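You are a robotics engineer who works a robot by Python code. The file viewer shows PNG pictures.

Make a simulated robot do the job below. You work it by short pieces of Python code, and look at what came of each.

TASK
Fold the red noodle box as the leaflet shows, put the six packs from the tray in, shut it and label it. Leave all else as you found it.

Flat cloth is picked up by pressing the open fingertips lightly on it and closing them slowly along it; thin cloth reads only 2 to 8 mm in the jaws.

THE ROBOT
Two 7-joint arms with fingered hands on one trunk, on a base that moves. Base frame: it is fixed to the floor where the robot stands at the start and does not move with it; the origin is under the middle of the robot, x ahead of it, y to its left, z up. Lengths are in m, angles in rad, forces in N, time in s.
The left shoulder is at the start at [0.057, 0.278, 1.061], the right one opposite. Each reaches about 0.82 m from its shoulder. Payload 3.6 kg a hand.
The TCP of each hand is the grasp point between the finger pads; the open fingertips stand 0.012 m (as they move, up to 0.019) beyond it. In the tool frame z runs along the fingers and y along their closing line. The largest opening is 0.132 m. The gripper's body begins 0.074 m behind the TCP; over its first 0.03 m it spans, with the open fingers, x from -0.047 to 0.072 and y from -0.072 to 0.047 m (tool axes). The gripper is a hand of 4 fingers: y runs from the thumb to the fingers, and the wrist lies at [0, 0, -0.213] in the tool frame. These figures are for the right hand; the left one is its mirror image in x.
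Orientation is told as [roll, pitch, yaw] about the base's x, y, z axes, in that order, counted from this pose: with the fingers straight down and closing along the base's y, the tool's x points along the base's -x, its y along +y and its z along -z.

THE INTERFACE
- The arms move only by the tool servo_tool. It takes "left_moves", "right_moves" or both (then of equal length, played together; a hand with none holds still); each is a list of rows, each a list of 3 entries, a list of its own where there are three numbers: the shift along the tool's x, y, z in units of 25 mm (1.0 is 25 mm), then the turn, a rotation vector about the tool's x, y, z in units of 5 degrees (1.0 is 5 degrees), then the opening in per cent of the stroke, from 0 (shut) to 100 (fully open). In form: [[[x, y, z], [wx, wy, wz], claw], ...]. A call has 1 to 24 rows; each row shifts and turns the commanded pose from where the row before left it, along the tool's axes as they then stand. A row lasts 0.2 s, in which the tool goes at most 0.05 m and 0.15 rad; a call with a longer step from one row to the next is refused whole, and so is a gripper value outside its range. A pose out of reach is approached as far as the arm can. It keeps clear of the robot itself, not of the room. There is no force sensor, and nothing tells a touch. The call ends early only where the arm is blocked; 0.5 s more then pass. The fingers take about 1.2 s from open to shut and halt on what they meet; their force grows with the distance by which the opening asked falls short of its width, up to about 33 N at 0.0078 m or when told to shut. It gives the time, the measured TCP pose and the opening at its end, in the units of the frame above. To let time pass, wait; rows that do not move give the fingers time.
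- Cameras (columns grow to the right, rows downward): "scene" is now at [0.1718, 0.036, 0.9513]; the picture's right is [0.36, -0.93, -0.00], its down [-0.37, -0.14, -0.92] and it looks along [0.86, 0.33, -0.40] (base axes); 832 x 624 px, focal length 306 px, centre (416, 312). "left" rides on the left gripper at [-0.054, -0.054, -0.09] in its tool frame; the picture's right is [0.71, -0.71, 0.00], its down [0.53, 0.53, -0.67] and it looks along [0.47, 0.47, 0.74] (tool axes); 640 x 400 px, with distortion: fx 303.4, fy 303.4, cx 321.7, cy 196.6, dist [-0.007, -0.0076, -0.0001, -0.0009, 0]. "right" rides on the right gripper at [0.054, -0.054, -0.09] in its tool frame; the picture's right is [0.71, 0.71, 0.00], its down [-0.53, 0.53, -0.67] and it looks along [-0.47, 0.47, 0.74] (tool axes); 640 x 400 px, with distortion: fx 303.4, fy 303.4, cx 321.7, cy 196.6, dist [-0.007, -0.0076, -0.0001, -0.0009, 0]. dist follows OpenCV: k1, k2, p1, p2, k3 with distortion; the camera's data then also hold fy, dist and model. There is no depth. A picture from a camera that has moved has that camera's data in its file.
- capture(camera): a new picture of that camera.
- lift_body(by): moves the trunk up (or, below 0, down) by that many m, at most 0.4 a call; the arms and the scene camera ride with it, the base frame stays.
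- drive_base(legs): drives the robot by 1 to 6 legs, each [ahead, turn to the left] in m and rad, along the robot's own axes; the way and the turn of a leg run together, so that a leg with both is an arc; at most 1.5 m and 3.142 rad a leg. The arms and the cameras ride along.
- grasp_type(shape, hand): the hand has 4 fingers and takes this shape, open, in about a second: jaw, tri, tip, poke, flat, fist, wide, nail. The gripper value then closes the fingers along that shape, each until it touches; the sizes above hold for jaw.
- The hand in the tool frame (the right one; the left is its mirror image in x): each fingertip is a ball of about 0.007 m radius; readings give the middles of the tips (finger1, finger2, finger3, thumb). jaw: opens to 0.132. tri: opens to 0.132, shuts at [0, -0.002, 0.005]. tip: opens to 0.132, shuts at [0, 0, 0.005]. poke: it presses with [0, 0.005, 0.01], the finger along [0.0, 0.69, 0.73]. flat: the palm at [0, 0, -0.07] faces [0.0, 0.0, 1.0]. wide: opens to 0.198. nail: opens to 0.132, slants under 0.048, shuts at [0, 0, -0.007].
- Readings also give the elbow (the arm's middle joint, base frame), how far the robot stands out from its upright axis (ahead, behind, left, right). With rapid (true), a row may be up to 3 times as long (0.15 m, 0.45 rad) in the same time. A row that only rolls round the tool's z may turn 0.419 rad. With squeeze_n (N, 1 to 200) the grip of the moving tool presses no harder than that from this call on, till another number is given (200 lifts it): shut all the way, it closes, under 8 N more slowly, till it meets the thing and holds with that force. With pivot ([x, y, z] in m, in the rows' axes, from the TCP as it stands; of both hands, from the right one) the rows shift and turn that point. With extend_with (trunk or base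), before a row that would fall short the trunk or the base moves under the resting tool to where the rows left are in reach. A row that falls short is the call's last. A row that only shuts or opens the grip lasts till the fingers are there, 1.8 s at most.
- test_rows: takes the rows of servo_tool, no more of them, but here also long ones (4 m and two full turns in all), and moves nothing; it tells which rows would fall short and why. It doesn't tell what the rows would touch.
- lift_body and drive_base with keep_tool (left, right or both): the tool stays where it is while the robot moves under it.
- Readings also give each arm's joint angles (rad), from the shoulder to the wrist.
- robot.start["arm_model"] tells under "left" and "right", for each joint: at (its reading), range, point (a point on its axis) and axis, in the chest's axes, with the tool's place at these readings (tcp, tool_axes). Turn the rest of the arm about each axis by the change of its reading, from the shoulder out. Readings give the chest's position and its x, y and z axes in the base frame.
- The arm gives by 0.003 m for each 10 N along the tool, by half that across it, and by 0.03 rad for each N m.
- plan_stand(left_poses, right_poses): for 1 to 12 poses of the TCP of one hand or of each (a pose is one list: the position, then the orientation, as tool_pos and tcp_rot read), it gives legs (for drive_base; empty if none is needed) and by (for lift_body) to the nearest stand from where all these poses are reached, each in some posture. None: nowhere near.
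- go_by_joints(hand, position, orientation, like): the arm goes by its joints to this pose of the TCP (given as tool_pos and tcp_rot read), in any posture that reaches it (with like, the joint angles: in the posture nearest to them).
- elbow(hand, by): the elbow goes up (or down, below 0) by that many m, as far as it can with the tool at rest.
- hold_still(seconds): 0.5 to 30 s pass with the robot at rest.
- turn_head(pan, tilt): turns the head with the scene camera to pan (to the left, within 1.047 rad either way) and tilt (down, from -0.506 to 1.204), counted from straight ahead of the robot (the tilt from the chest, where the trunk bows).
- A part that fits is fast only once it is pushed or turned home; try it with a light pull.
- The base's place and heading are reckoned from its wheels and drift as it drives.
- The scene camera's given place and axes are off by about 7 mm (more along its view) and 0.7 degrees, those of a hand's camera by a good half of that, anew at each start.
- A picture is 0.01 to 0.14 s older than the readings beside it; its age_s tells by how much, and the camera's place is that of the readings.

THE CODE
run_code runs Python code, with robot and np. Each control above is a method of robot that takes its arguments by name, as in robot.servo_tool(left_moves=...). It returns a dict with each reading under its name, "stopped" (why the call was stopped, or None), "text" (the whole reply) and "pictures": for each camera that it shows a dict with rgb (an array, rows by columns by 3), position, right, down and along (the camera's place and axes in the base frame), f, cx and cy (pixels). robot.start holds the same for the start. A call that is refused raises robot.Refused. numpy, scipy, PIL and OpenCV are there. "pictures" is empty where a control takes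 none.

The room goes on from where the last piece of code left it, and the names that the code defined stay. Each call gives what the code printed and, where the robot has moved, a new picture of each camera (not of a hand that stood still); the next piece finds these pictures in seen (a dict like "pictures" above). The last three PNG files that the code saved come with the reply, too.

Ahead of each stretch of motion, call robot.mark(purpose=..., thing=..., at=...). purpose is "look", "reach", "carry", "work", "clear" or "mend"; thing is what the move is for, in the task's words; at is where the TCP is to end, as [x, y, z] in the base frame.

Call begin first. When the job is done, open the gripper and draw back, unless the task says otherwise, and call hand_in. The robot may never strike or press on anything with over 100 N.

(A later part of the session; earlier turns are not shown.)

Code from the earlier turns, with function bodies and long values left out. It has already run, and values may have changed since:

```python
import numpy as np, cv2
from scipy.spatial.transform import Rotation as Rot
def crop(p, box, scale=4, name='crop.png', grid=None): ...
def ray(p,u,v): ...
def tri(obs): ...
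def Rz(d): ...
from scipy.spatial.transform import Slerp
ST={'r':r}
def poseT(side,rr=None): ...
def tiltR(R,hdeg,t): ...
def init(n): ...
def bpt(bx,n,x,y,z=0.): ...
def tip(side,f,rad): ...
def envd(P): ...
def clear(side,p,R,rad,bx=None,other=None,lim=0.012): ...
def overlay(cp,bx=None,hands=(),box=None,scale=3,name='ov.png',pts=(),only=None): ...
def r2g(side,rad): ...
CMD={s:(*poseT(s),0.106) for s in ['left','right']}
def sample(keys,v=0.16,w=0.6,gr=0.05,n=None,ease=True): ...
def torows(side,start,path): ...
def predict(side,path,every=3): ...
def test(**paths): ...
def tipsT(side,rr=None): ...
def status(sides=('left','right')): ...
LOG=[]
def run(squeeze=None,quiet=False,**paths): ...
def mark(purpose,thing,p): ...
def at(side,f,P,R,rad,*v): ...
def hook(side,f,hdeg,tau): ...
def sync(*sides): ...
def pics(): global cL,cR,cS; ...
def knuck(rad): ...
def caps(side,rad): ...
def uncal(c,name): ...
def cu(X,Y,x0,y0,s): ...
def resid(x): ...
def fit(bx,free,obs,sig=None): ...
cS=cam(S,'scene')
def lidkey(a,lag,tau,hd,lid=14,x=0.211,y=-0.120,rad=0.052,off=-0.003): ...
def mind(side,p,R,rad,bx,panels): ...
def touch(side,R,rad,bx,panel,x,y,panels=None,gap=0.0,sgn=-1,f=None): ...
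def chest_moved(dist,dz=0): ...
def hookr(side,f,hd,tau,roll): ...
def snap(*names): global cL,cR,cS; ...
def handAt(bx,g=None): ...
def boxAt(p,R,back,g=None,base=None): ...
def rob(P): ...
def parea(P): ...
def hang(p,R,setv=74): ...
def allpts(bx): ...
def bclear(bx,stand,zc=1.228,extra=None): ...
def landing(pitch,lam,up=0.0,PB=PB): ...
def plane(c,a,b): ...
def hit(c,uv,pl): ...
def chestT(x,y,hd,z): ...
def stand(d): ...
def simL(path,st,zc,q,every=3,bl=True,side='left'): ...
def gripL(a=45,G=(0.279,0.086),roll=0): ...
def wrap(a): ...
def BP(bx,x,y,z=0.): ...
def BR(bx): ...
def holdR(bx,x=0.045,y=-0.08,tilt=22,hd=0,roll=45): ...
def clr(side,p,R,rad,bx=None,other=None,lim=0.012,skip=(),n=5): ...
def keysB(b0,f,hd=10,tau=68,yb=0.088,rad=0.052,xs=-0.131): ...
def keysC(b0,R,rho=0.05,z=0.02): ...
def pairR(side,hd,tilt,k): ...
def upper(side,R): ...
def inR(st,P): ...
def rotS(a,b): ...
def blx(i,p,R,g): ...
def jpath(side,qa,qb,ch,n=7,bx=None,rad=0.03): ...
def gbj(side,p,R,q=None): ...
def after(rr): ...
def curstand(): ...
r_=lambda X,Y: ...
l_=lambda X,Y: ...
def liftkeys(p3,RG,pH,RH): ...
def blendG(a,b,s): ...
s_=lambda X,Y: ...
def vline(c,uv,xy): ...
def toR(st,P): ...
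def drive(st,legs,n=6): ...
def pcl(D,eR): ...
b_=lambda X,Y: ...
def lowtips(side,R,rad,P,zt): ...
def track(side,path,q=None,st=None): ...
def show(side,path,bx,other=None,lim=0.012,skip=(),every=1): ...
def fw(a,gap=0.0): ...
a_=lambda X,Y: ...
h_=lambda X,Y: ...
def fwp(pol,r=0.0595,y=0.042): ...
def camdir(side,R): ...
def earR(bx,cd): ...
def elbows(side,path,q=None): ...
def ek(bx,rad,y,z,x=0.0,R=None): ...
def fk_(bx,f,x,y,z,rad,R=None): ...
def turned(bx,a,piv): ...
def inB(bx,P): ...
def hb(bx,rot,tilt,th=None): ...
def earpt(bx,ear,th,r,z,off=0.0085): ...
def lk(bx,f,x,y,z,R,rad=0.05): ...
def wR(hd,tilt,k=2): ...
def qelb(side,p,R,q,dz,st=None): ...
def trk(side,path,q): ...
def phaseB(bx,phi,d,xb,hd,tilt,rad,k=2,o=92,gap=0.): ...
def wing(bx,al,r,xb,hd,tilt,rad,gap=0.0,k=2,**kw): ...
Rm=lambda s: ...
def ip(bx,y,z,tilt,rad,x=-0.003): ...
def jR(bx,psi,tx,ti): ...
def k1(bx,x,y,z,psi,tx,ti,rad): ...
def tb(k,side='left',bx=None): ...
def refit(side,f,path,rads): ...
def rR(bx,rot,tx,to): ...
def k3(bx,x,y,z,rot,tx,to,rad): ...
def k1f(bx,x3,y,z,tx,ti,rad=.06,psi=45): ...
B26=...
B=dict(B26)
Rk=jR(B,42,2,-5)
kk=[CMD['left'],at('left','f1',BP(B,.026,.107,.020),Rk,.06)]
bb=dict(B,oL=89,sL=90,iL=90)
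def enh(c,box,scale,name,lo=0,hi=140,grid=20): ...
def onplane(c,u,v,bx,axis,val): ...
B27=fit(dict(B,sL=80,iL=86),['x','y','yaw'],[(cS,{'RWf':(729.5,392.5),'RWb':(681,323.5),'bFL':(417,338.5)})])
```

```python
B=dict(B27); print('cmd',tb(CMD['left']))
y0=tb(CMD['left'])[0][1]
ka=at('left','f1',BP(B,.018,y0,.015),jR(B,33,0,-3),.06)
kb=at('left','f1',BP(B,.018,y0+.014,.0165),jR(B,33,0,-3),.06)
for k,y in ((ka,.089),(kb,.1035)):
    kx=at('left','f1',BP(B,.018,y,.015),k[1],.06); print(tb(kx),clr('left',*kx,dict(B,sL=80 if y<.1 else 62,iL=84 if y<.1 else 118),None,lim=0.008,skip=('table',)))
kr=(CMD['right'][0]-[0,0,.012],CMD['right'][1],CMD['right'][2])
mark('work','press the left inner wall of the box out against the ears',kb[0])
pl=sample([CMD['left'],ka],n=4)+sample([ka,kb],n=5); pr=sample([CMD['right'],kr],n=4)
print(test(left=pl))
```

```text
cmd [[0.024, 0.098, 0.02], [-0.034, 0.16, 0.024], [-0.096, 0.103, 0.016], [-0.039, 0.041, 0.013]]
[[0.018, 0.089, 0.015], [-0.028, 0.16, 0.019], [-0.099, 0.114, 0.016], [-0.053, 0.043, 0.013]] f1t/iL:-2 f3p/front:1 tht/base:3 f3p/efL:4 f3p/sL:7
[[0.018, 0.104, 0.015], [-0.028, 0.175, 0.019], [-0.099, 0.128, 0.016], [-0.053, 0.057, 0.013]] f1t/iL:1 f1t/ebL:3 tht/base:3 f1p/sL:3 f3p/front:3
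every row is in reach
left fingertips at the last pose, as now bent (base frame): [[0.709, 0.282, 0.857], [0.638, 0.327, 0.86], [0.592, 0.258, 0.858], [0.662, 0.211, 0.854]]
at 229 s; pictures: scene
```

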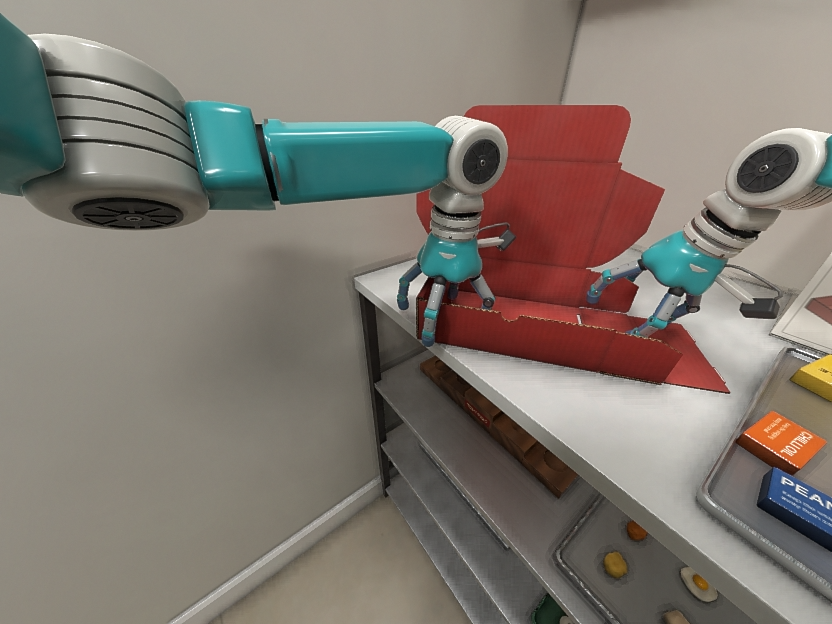

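```python
ka=at('left','f1',BP(B,.015,y0,.0155),jR(B,33,0,-3),.06)
kb=at('left','f1',BP(B,.015,y0+.014,.017),jR(B,33,0,-3),.06)
pl=sample([CMD['left'],ka],n=4)+sample([ka,kb],n=5); pr=sample([CMD['right'],kr],n=4)
run(left=pl,right=pr); print('now',inB(B,tipsT('left')).round(4)); print([k for k in ST['r'].keys() if k not in ('pictures','text')][-8:])
snap()
B28=fit(B,['x','y','yaw'],[(cS,{'RWf':(729.5,392.5),'RWb':(681,323.5),'bFL':(417,338.5)})])
overlay(cS,B,[],(400,270,760,410),3.5,'a.png')
enh(cL,(0,0,640,400),1.8,'b.png',0,170)
```

```text
left p [0.574 0.4   0.865] dev mm [ 2.2 -4.1  1.7] rot dev deg [ 0.05 -0.72 -1.44] open 0.1046 elbow [0.296 0.443 1.092] q [ 0.98  0.41 -0.92  1.22  0.97 -1.61  2.23]
right p [0.826 0.215 0.863] dev mm [ 3.8 -0.8 16.6] rot dev deg [-0.66 -0.2  -0.24] open 0.0624 elbow [ 0.689 -0.088  1.184] q [ 1.35  0.47 -1.7   0.83 -1.25  0.77  2.04]
now [[ 0.007  0.107  0.019]
 [-0.03   0.177  0.022]
 [-0.102  0.134  0.019]
 [-0.058  0.061  0.017]]
["left joints allow a turn about the tool's z of", "right joints allow a turn about the tool's z of", 'trunk travel left (down, up)', 'robot x, y, heading', 'stands out', 'chest position', 'chest axes', 'head pan, tilt']
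{'x': 0.6804, 'y': 0.3297, 'yaw': 36.2382, 'back': 86, 'lid': 4.5, 'front': 87, 'ebL': 90, 'efL': 90, 'oL': 88, 'sL': 80, 'iL': 86} res [-0.3  0.4 -0.7  0.5  1.4  0. ]
at 232 s; pictures: scene, right, left, a.png, b.png
```

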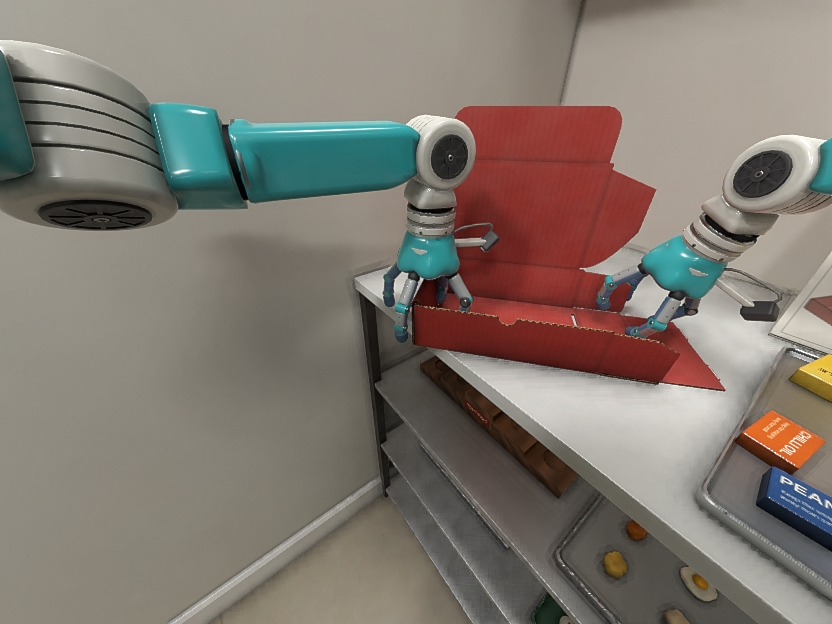

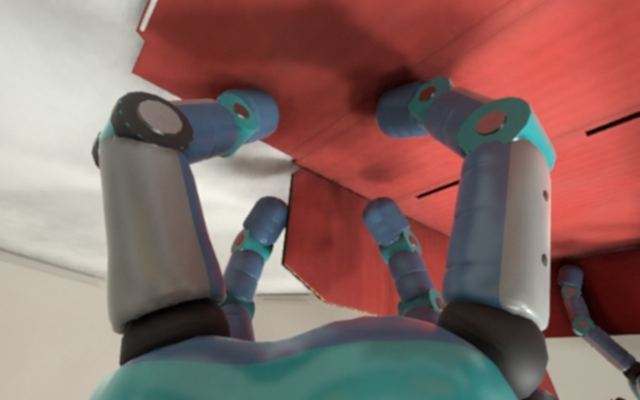

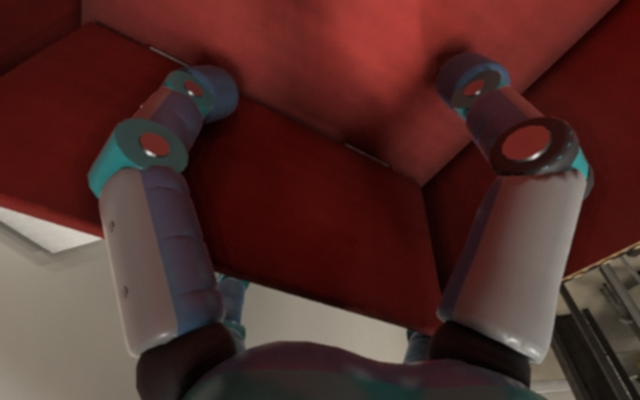

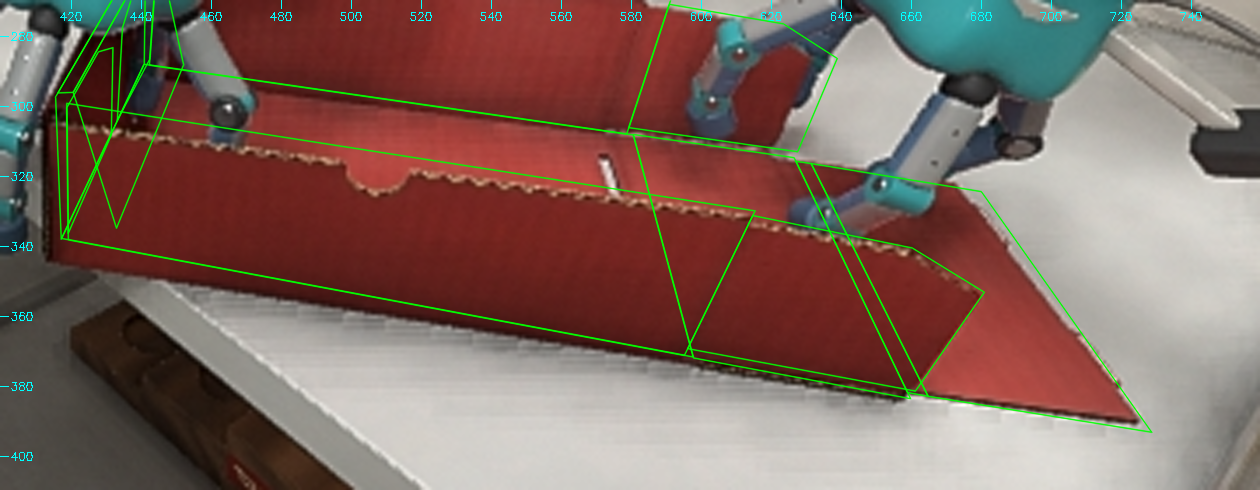

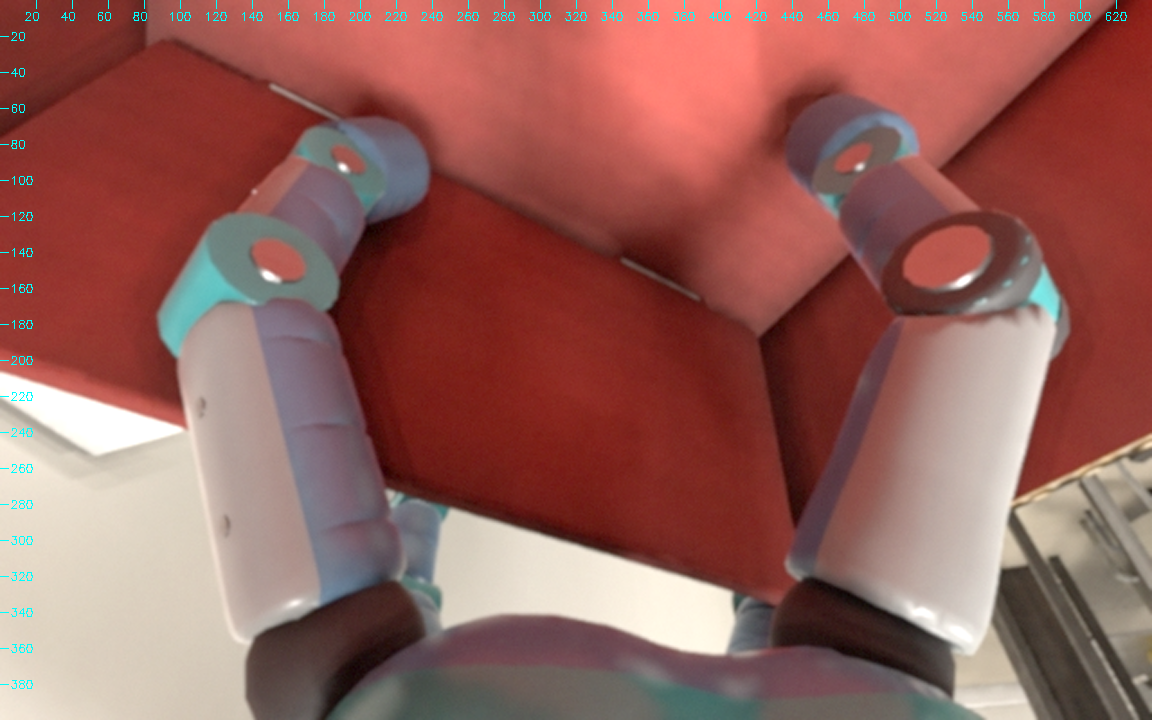

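```python
B28=fit(B,['x','y','yaw'],[(cS,{'RWf':(725,390),'RWb':(674,322.5),'bFL':(413,344.5)})])
bx=B28
for nm,uv,z in [('foot corner f',(421,187),.004),('foot corner b',(92,22),.004),('crease',(525,89),.0015),('crease',(615,0),.0015),('back crease',(80,22),.0015),('tab f1',(345,144),.003),('tab f2',(389,166),.003),('tab b',(150,48),.003),('outer top',(0,207),.0695),('outer top',(100,237),.0695),('outer top',(420,332),.0695),('front top',(640,242),.068),('front top',(564,280),.068)]:
    print(nm,onplane(cL,*uv,bx,2,z).round(4))
print(inB(bx,tipsT('left')).round(4)); print(inB(bx,tipsT('right')).round(4)); print(ST['r']['right_fingertips'],ST['r']['left_fingertips'])
enh(cR,(520,200,640,360),6,'c.png',0,150)
print('right cam foot',onplane(cR,600,251,bx,2,.003).round(4),'top',onplane(cR,610,336,bx,2,.0695).round(4))
crop(cS,(395,270,495,360),10,'a.png',10)
```

```text
{'x': 0.6694, 'y': 0.3291, 'yaw': 38.6855, 'back': 86, 'lid': 4.5, 'front': 87, 'ebL': 90, 'efL': 90, 'oL': 88, 'sL': 80, 'iL': 86} res [ 0.   1.1 -1.1 -0.1  0.8 -0.3]
foot corner f [-0.075  0.106  0.004]
foot corner b [0.07  0.106 0.004]
crease [-0.077  0.049  0.002]
crease [-0.075  0.015  0.002]
back crease [0.075 0.11  0.002]
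tab f1 [-0.03   0.105  0.003]
tab f2 [-0.055  0.104  0.003]
tab b [0.051 0.106 0.003]
outer top [0.055 0.124 0.07 ]
outer top [0.033 0.123 0.07 ]
outer top [-0.072  0.122  0.07 ]
front top [-0.084  0.055  0.068]
front top [-0.084  0.075  0.068]
[[ 0.021  0.101  0.019]
 [-0.014  0.172  0.022]
 [-0.087  0.132  0.019]
 [-0.046  0.058  0.017]]
[[ 0.016 -0.184  0.009]
 [ 0.053 -0.153  0.026]
 [ 0.085 -0.188  0.026]
 [ 0.051 -0.221  0.01 ]]
[[0.0365, -0.0001, 0.0033], [-0.0009, 0.0348, 0.0041], [-0.0346, 0.0004, 0.0041], [0.0003, -0.0351, 0.0028]] [[-0.0524, -0.0002, 0.0057], [-0.0002, 0.0589, 0.0049], [0.0598, -0.0001, 0.0053], [0.0002, -0.0601, 0.0044]]
right cam foot [-0.004  0.087  0.003] top [0.011 0.11  0.07 ]
at 232 s; pictures: c.png, a.png
```

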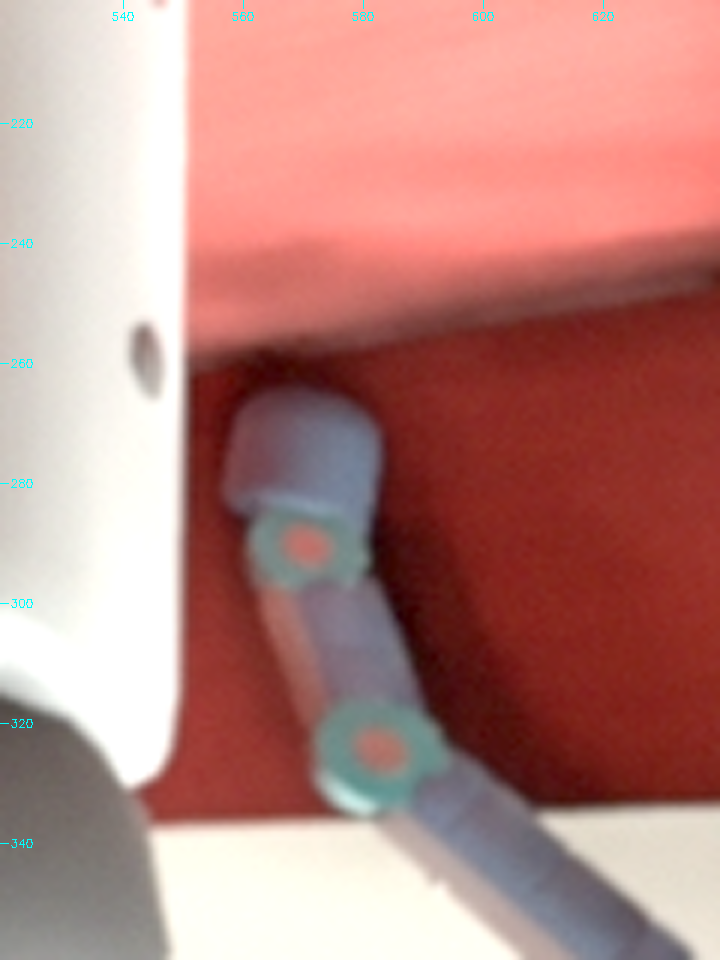

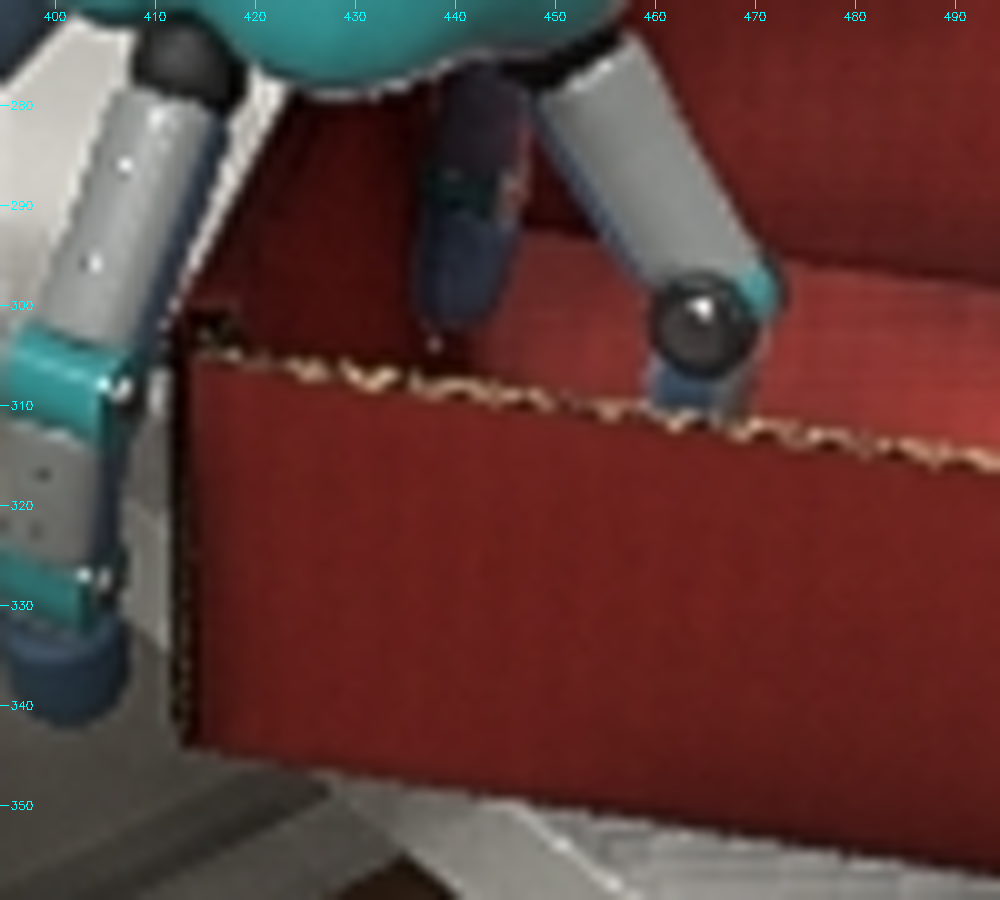

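```python
B=dict(B28)
c0=CMD['left']; kb=(c0[0]+BR(B)@[0,.011,-0.001],c0[1],c0[2])
mark('work','press the left inner wall of the box out against the ears',kb[0])
run(left=sample([c0,kb],n=4)); status(['right']); print('now',inB(B,tipsT('left')).round(4)); print(ST['r']['text'][:200]); print([k for k in ST['r'].keys()])
snap()
overlay(cS,B,[],(400,270,760,410),3.5,'a.png')
enh(cL,(0,0,640,400),1.8,'b.png',0,170)
```

```text
left p [0.568 0.407 0.865] dev mm [ 2.9 -6.5  2.5] rot dev deg [-0.45 -0.87 -1.84] open 0.1054 elbow [0.289 0.45  1.093] q [ 0.98  0.44 -0.94  1.24  0.99 -1.59  2.22]
right p [0.825 0.218 0.861] dev mm [ 3.3  3.  15.4] rot dev deg [ 0.24 -0.62 -0.46] open 0.0684 elbow [ 0.691 -0.089  1.183] q [ 1.35  0.47 -1.71  0.85 -1.26  0.74  2.06]
now [[ 0.027  0.107  0.019]
 [-0.014  0.181  0.021]
 [-0.088  0.141  0.019]
 [-0.048  0.067  0.017]]
clock: 233.1
left_tool_pos: [0.644, 0.27, 0.8651]
left_tcp_rot: [0.038, 0.0, 0.167]
left_opening: 0.1054
left_shape: wide
left_fingertips: [[-0.0602, -0.0006, 0.0046], [-0.0002, 0.0589, 0.0049], [0.05
['stopped', 'text', 'clock', 'left_tool_pos', 'left_tcp_rot', 'left_opening', 'left_shape', 'left_fingertips', 'left_joint angles', 'left_elbow', 'right_tool_pos', 'right_tcp_rot', 'right_opening', 'right_shape', 'right_fingertips', 'right_joint angles', 'right_elbow', "left joints allow a turn about the tool's z of", 'trunk travel left (down, up)', 'robot x, y, heading', 'stands out', 'chest position', 'chest axes', 'head pan, tilt', 'pictures']
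at 233 s; pictures: scene, right, left, a.png, b.png
```

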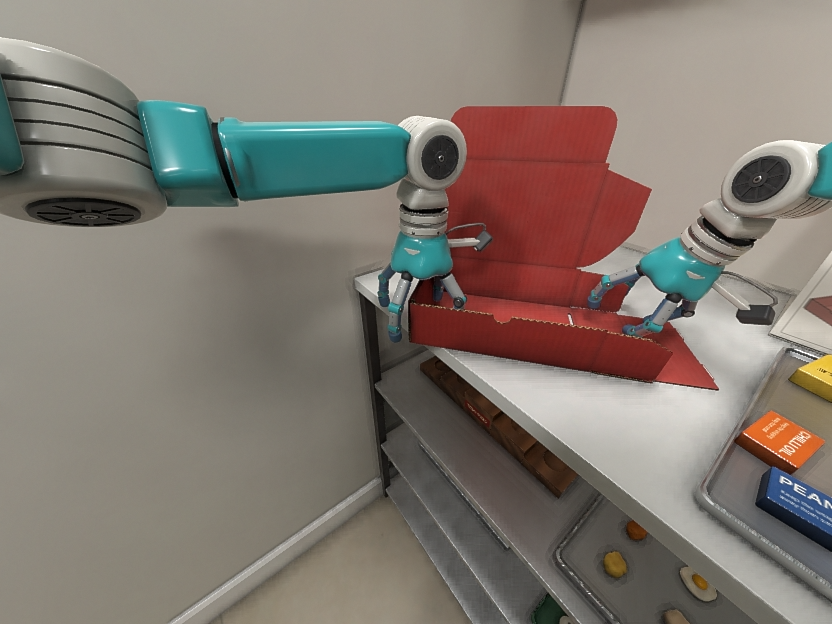

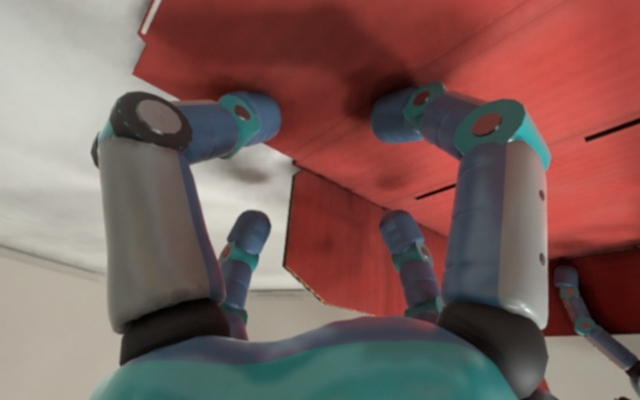

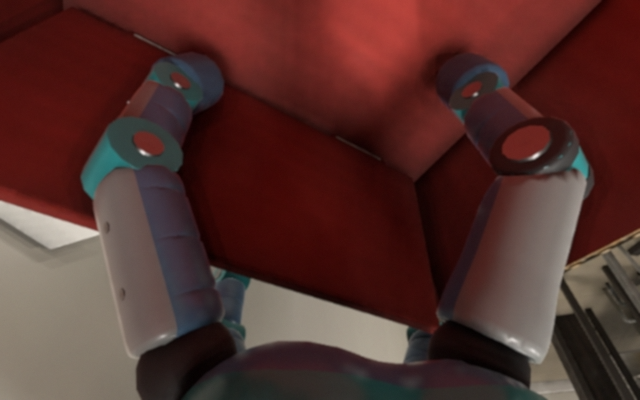

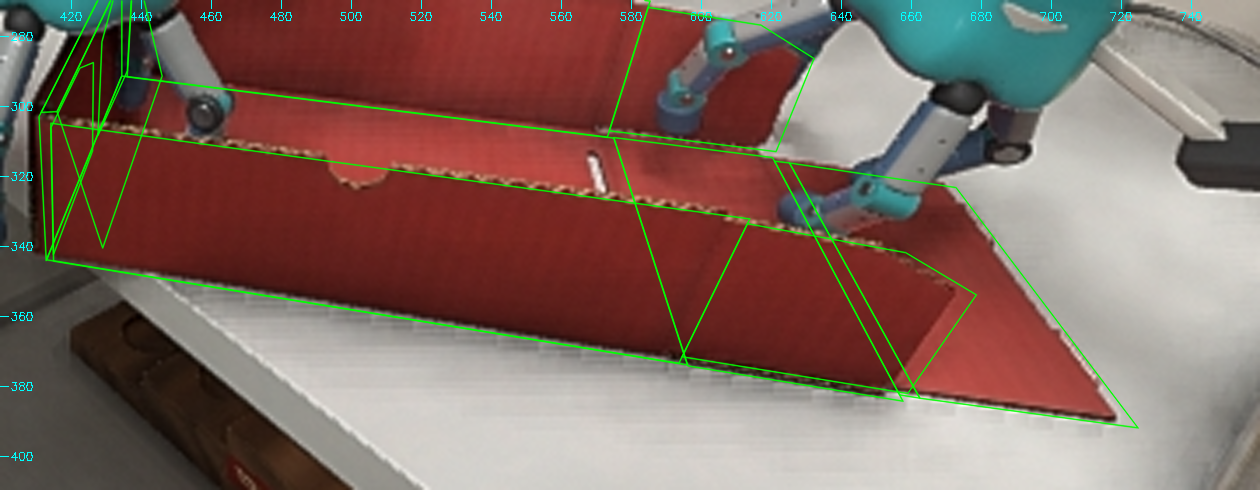

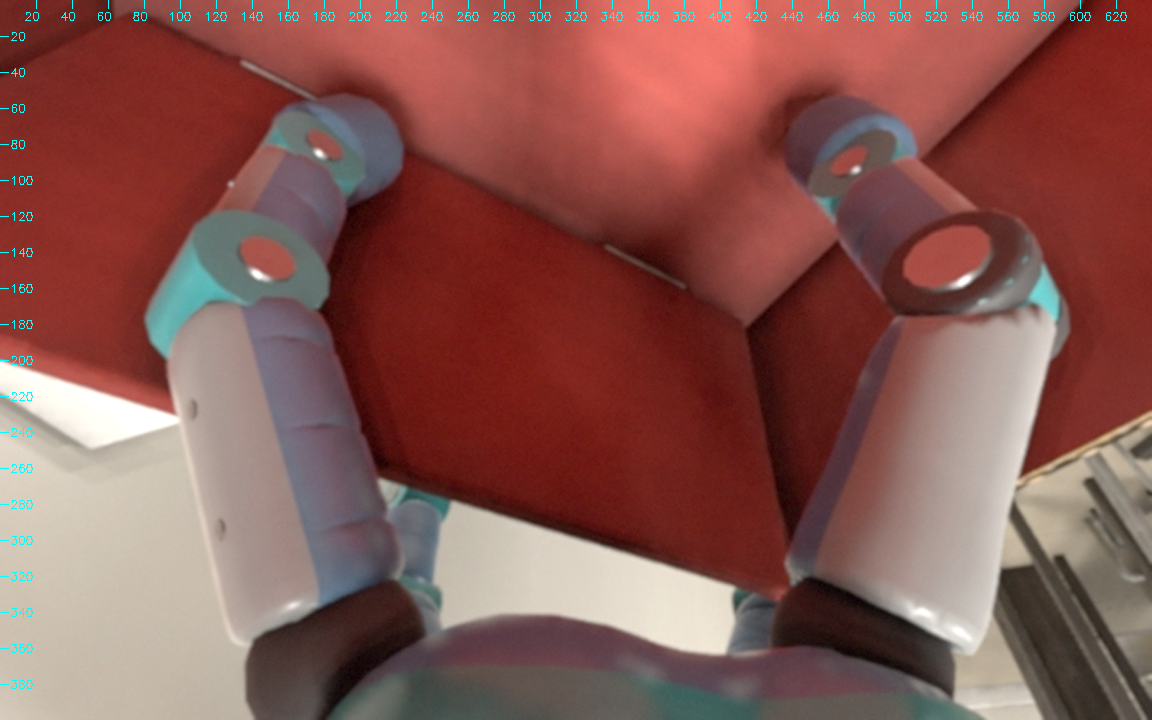

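```python
print([ (i,l) for i,r in enumerate(LOG[-6:]) for l in r['text'].split('\n') if 'click' in l.lower() or 'hear' in l.lower() or 'sound' in l.lower()])
B29=fit(B,['x','y','yaw'],[(cS,{'RWf':(718.5,389),'RWb':(670,321.5),'bFL':(409.5,342.5)})])
bx=B29
for nm,uv,z in [('foot corner f',(414,181),.004),('foot corner b',(72,8),.004),('crease',(512,89),.0015),('crease',(600,0),.0015),('back crease',(63,10),.0015),('tab f1',(336,137),.003),('tab f2',(382,160),.003),('tab b',(134,34),.003),('outer top',(0,200),.0695),('outer top',(97,230),.0695),('outer top',(420,327),.0695),('front top',(640,229),.068),('front top',(565,270),.068)]:
    print(nm,onplane(cL,*uv,bx,2,z).round(4))
print(inB(bx,tipsT('left')).round(4))
crop(cS,(395,275,455,355),12,'a.png',10)
enh(cL,(310,110,450,350),5,'b.png',0,130)
enh(cL,(40,0,220,80),7,'c.png',0,150)
```

```text
[]
{'x': 0.6682, 'y': 0.3349, 'yaw': 38.3445, 'back': 86, 'lid': 4.5, 'front': 87, 'ebL': 90, 'efL': 90, 'oL': 88, 'sL': 80, 'iL': 86} res [-0.   0.6 -1.2  0.3  1.2 -0.2]
foot corner f [-0.074  0.107  0.004]
foot corner b [0.071 0.106 0.004]
crease [-0.078  0.054  0.002]
crease [-0.077  0.021  0.002]
back crease [0.075 0.11  0.002]
tab f1 [-0.03   0.106  0.003]
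tab f2 [-0.054  0.106  0.003]
tab b [0.052 0.105 0.003]
outer top [0.049 0.122 0.07 ]
outer top [0.028 0.121 0.07 ]
outer top [-0.073  0.12   0.07 ]
front top [-0.083  0.056  0.068]
front top [-0.084  0.075  0.068]
[[ 0.024  0.102  0.019]
 [-0.018  0.175  0.021]
 [-0.092  0.135  0.019]
 [-0.051  0.061  0.017]]
at 233 s; pictures: a.png, b.png, c.png
```

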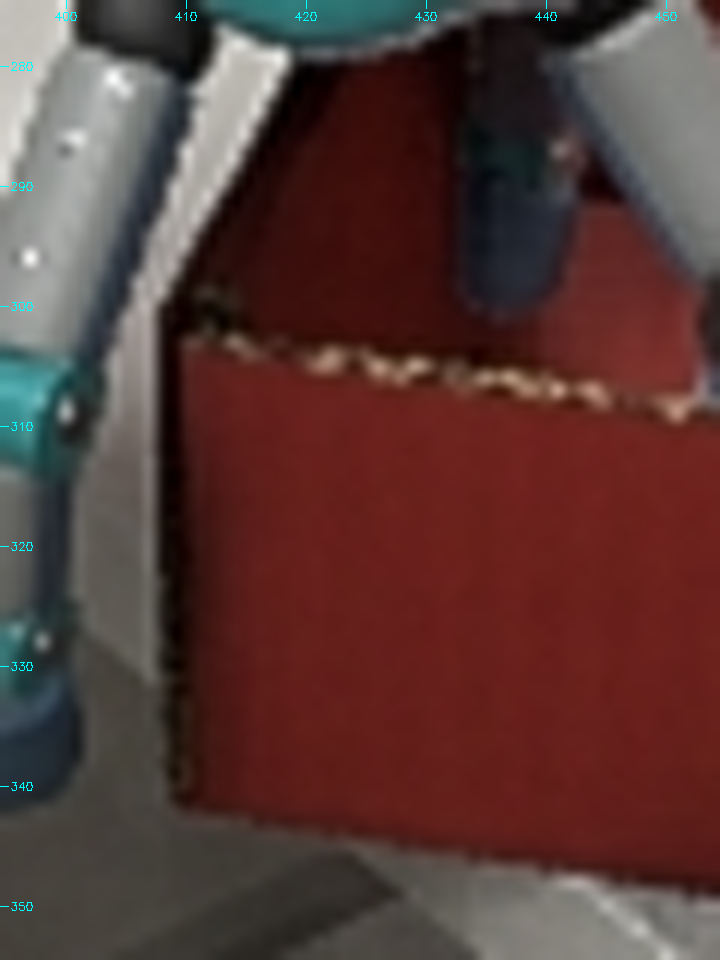

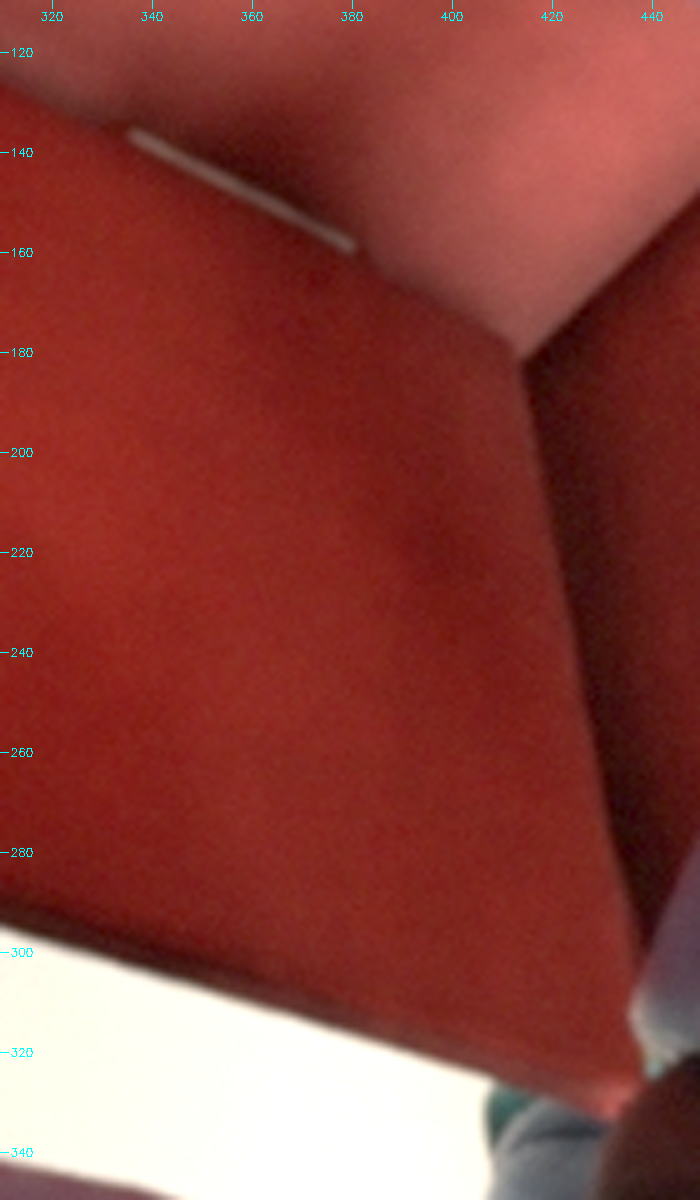

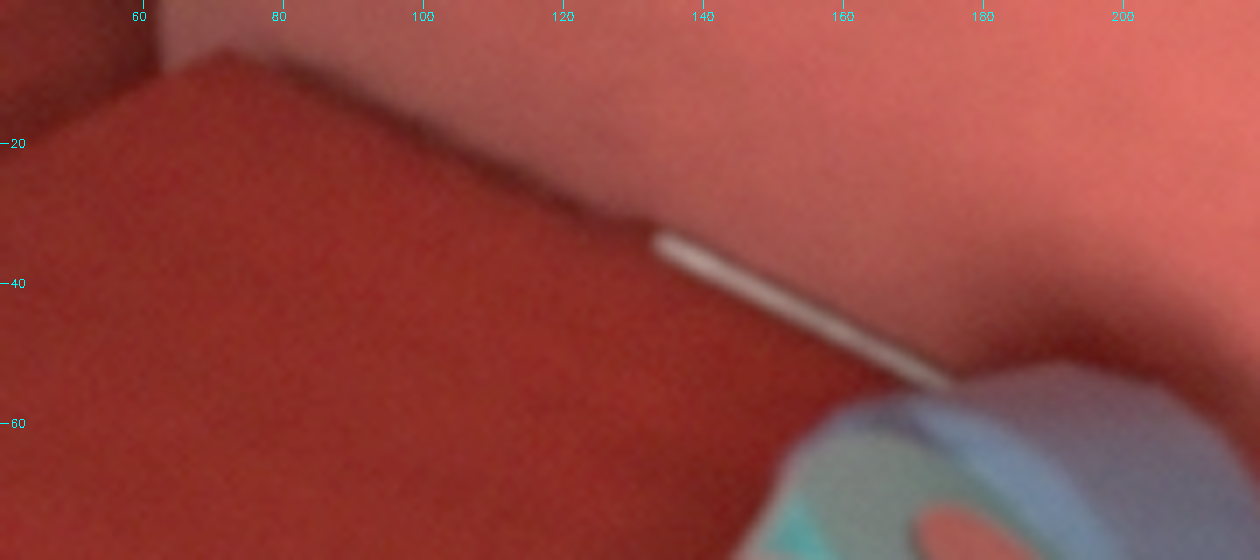

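```python
B=dict(B29)
c0=CMD['left']; f1p=c0[0]+c0[1]@tip('left','f1',.06)
kb=at('left','f1',f1p,Rz(3)@c0[1],.06)
mark('work','pinch the left inner wall of the box against the ears',kb[0])
run(left=[kb,(kb[0],kb[1],0.007)],squeeze=200); status(['right']); print('now',inB(B,tipsT('left')).round(4)); print(ST['r']['left_fingertips'])
snap()
overlay(cS,B,[],(380,250,760,410),3.3,'a.png')
enh(cL,(0,0,640,400),1.8,'b.png',0,170)
```

```text
left p [0.567 0.405 0.863] dev mm [ 0.7 -5.2  0.4] rot dev deg [-0.56 -0.58 -3.  ] open 0.0307 elbow [0.287 0.446 1.09 ] q [ 0.97  0.44 -0.94  1.24  0.99 -1.6   2.25]
right p [0.826 0.218 0.861] dev mm [ 3.5  3.1 15.4] rot dev deg [ 0.2  -0.57 -0.4 ] open 0.0684 elbow [ 0.691 -0.089  1.183] q [ 1.35  0.47 -1.71  0.85 -1.26  0.74  2.05]
now [[ 0.006  0.107  0.017]
 [-0.034  0.124  0.019]
 [-0.061  0.124  0.02 ]
 [-0.038  0.108  0.018]]
[[-0.0433, -0.0002, 0.0044], [-0.0006, 0.0061, 0.0031], [0.0264, 0.0, 0.0021], [-0.0008, -0.0104, 0.0033]]
at 238 s; pictures: scene, left, a.png, b.png
```

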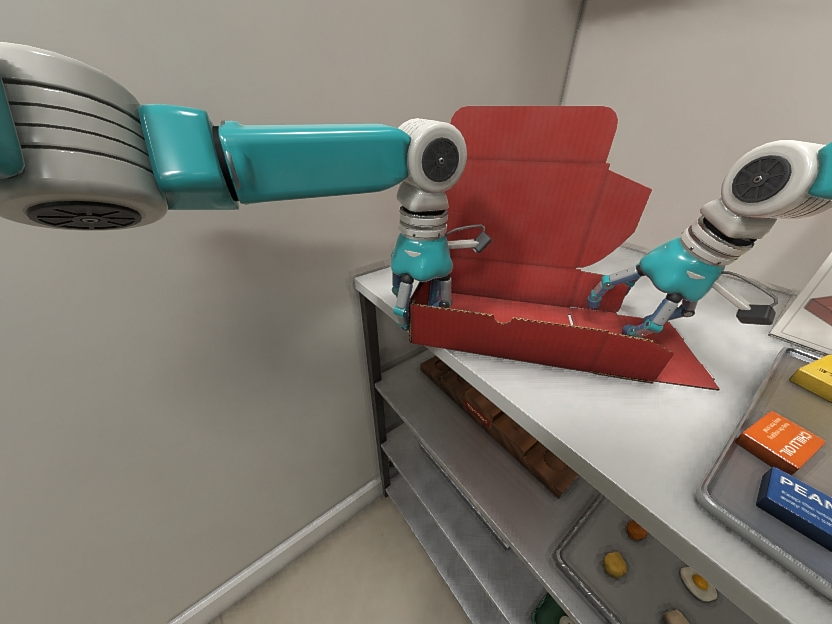

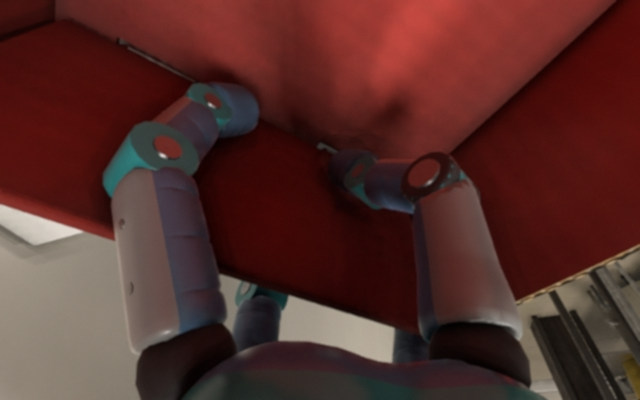

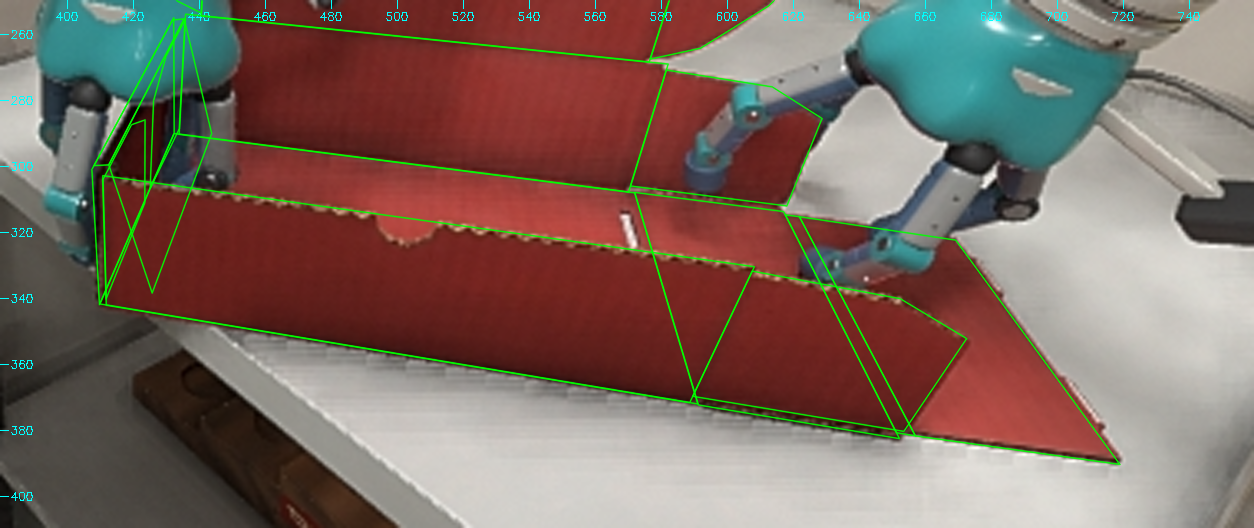

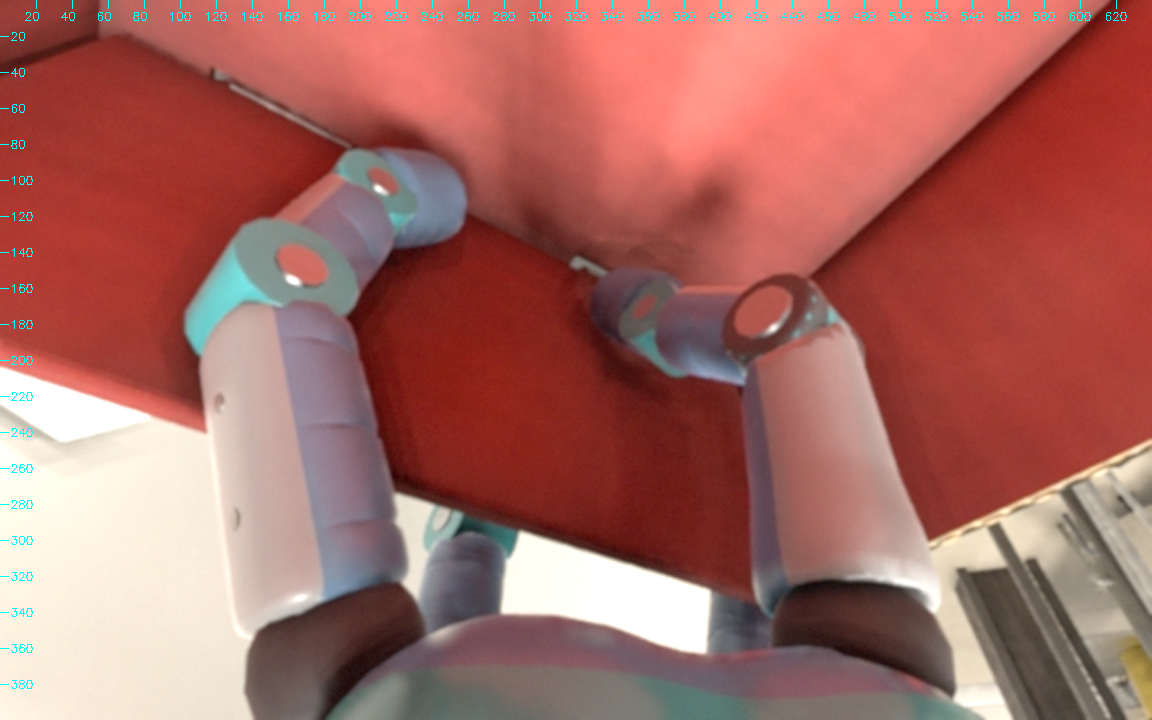

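```python
enh(cL,(90,15,210,95),9,'a.png',0,170,10)
enh(cL,(295,120,375,180),12,'b.png',0,150,10)
crop(cS,(395,275,455,355),12,'c.png',10)
bx=B
for nm,uv,z in [('foot corner b',(69,17),.003),('tab b',(128,47),.002),('slot end',(119,40),.0),('slot f end',(319,145),0.),('outer top',(0,203),.0695),('outer top',(113,239),.0695),('outer top',(410,331),.0695)]:
    print(nm,onplane(cL,*uv,bx,2,z).round(4))
print(ST['r']['text'][-300:])
```

```text
foot corner b [0.068 0.11  0.003]
tab b [0.05  0.11  0.002]
slot end [0.054 0.111 0.   ]
slot f end [-0.027  0.111  0.   ]
outer top [0.044 0.117 0.07 ]
outer top [0.022 0.117 0.07 ]
outer top [-0.068  0.116  0.07 ]
411, -1.222]
trunk travel left (down, up): [-0.509, 0.167]
robot x, y, heading: [0.214, -0.0585, 0.354]
stands out: [0.688, 0.259, 0.423, 0.4]
chest position: [0.2163, -0.0571, 1.2328]
chest axes: [[0.937, 0.3492, -0.0068], [-0.3492, 0.937, 0.0], [0.0063, 0.0024, 1.0]]
head pan, tilt: [0.349, 0.599]
at 238 s; pictures: a.png, b.png, c.png
```

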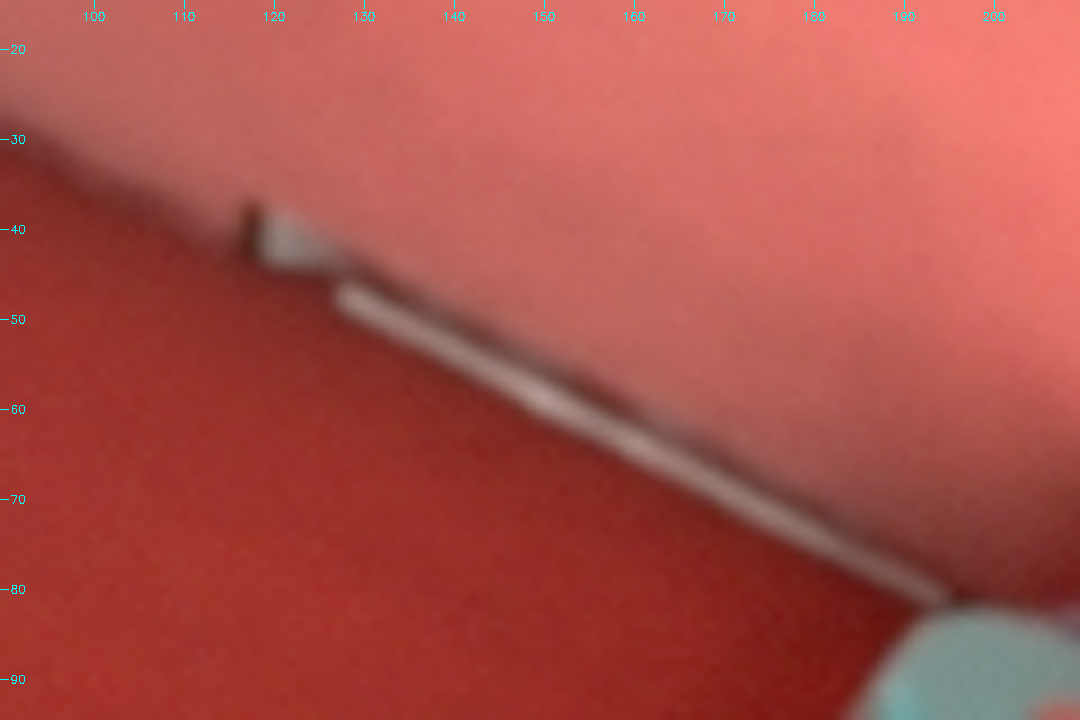

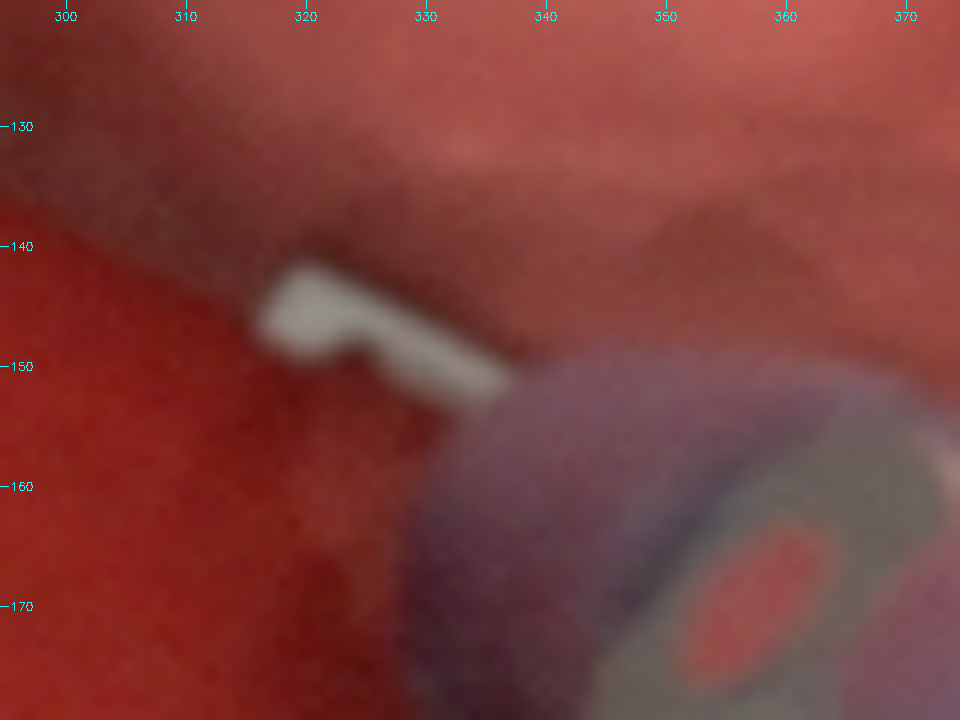

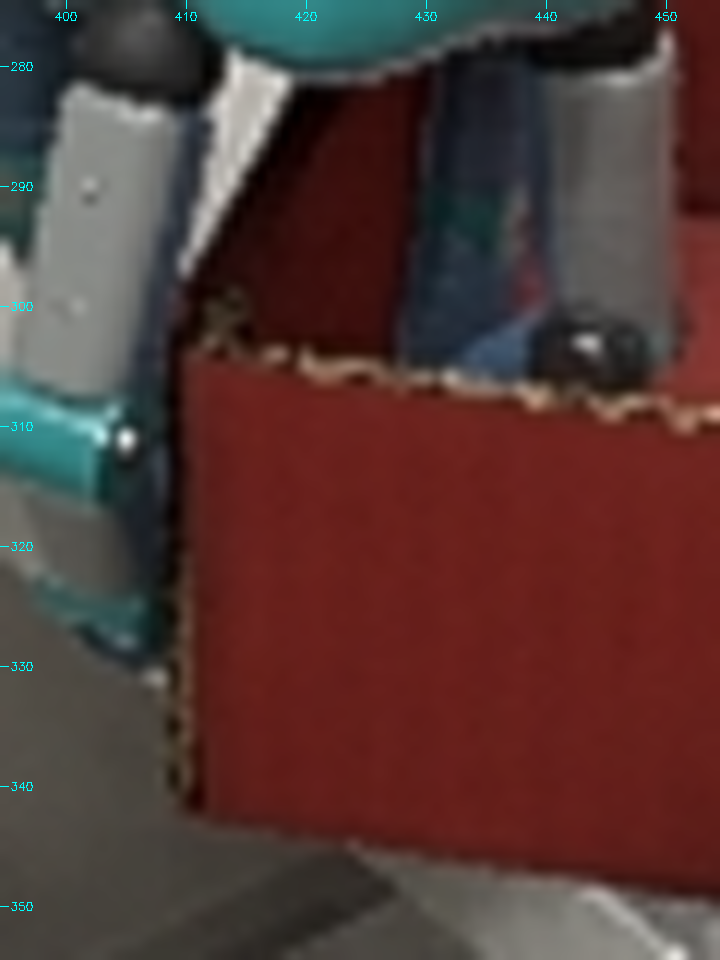

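```python
p,R=poseT('left'); c0=CMD['left']
Rm=Slerp([0,1],Rot.from_matrix([c0[1],R]))(0.7).as_matrix()
ka=(p+0.25*(c0[0]-p),Rm,0.007); kb=(ka[0]-[0,0,.006],tiltR(Rm,B['yaw']+90,2),0.007)
kr=(CMD['right'][0]+[0,0,.007],CMD['right'][1],CMD['right'][2])
mark('work','press the left inner wall of the box down into its slots',kb[0])
run(left=sample([c0,ka],n=3)+sample([ka,kb],n=3),squeeze=9); status(['right']); print('now',inB(B,tipsT('left')).round(4)); print(ST['r']['left_fingertips']); print(ST['r']['text'][:60],'...',ST['r']['text'][-120:])
snap()
enh(cL,(70,0,400,190),4,'a.png',0,170,20)
crop(cS,(395,275,455,355),12,'c.png',10)
```

```text
left p [0.567 0.405 0.863] dev mm [ 0.3 -1.6  6.2] rot dev deg [-0.72 -0.49 -0.8 ] open 0.0298 elbow [0.293 0.447 1.092] q [ 0.98  0.42 -0.94  1.22  0.98 -1.61  2.26]
right p [0.825 0.218 0.861] dev mm [ 3.3  3.1 15.5] rot dev deg [ 0.34 -0.76 -0.23] open 0.0684 elbow [ 0.691 -0.089  1.183] q [ 1.35  0.47 -1.71  0.84 -1.26  0.74  2.05]
now [[ 0.008  0.107  0.017]
 [-0.035  0.124  0.019]
 [-0.069  0.126  0.018]
 [-0.038  0.108  0.017]]
[[-0.0454, -0.0003, 0.005], [0.0005, 0.0061, 0.0037], [0.0336, -0.0001, 0.0041], [-0.0004, -0.0105, 0.0045]]
clock: 240.0
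left_tool_pos: [0.643, 0.2684, 0.8631]
left_tcp ... 
chest axes: [[0.937, 0.3492, -0.0061], [-0.3492, 0.937, -0.0003], [0.0056, 0.0024, 1.0]]
head pan, tilt: [0.349, 0.599]
at 240 s; pictures: scene, a.png, c.png
```

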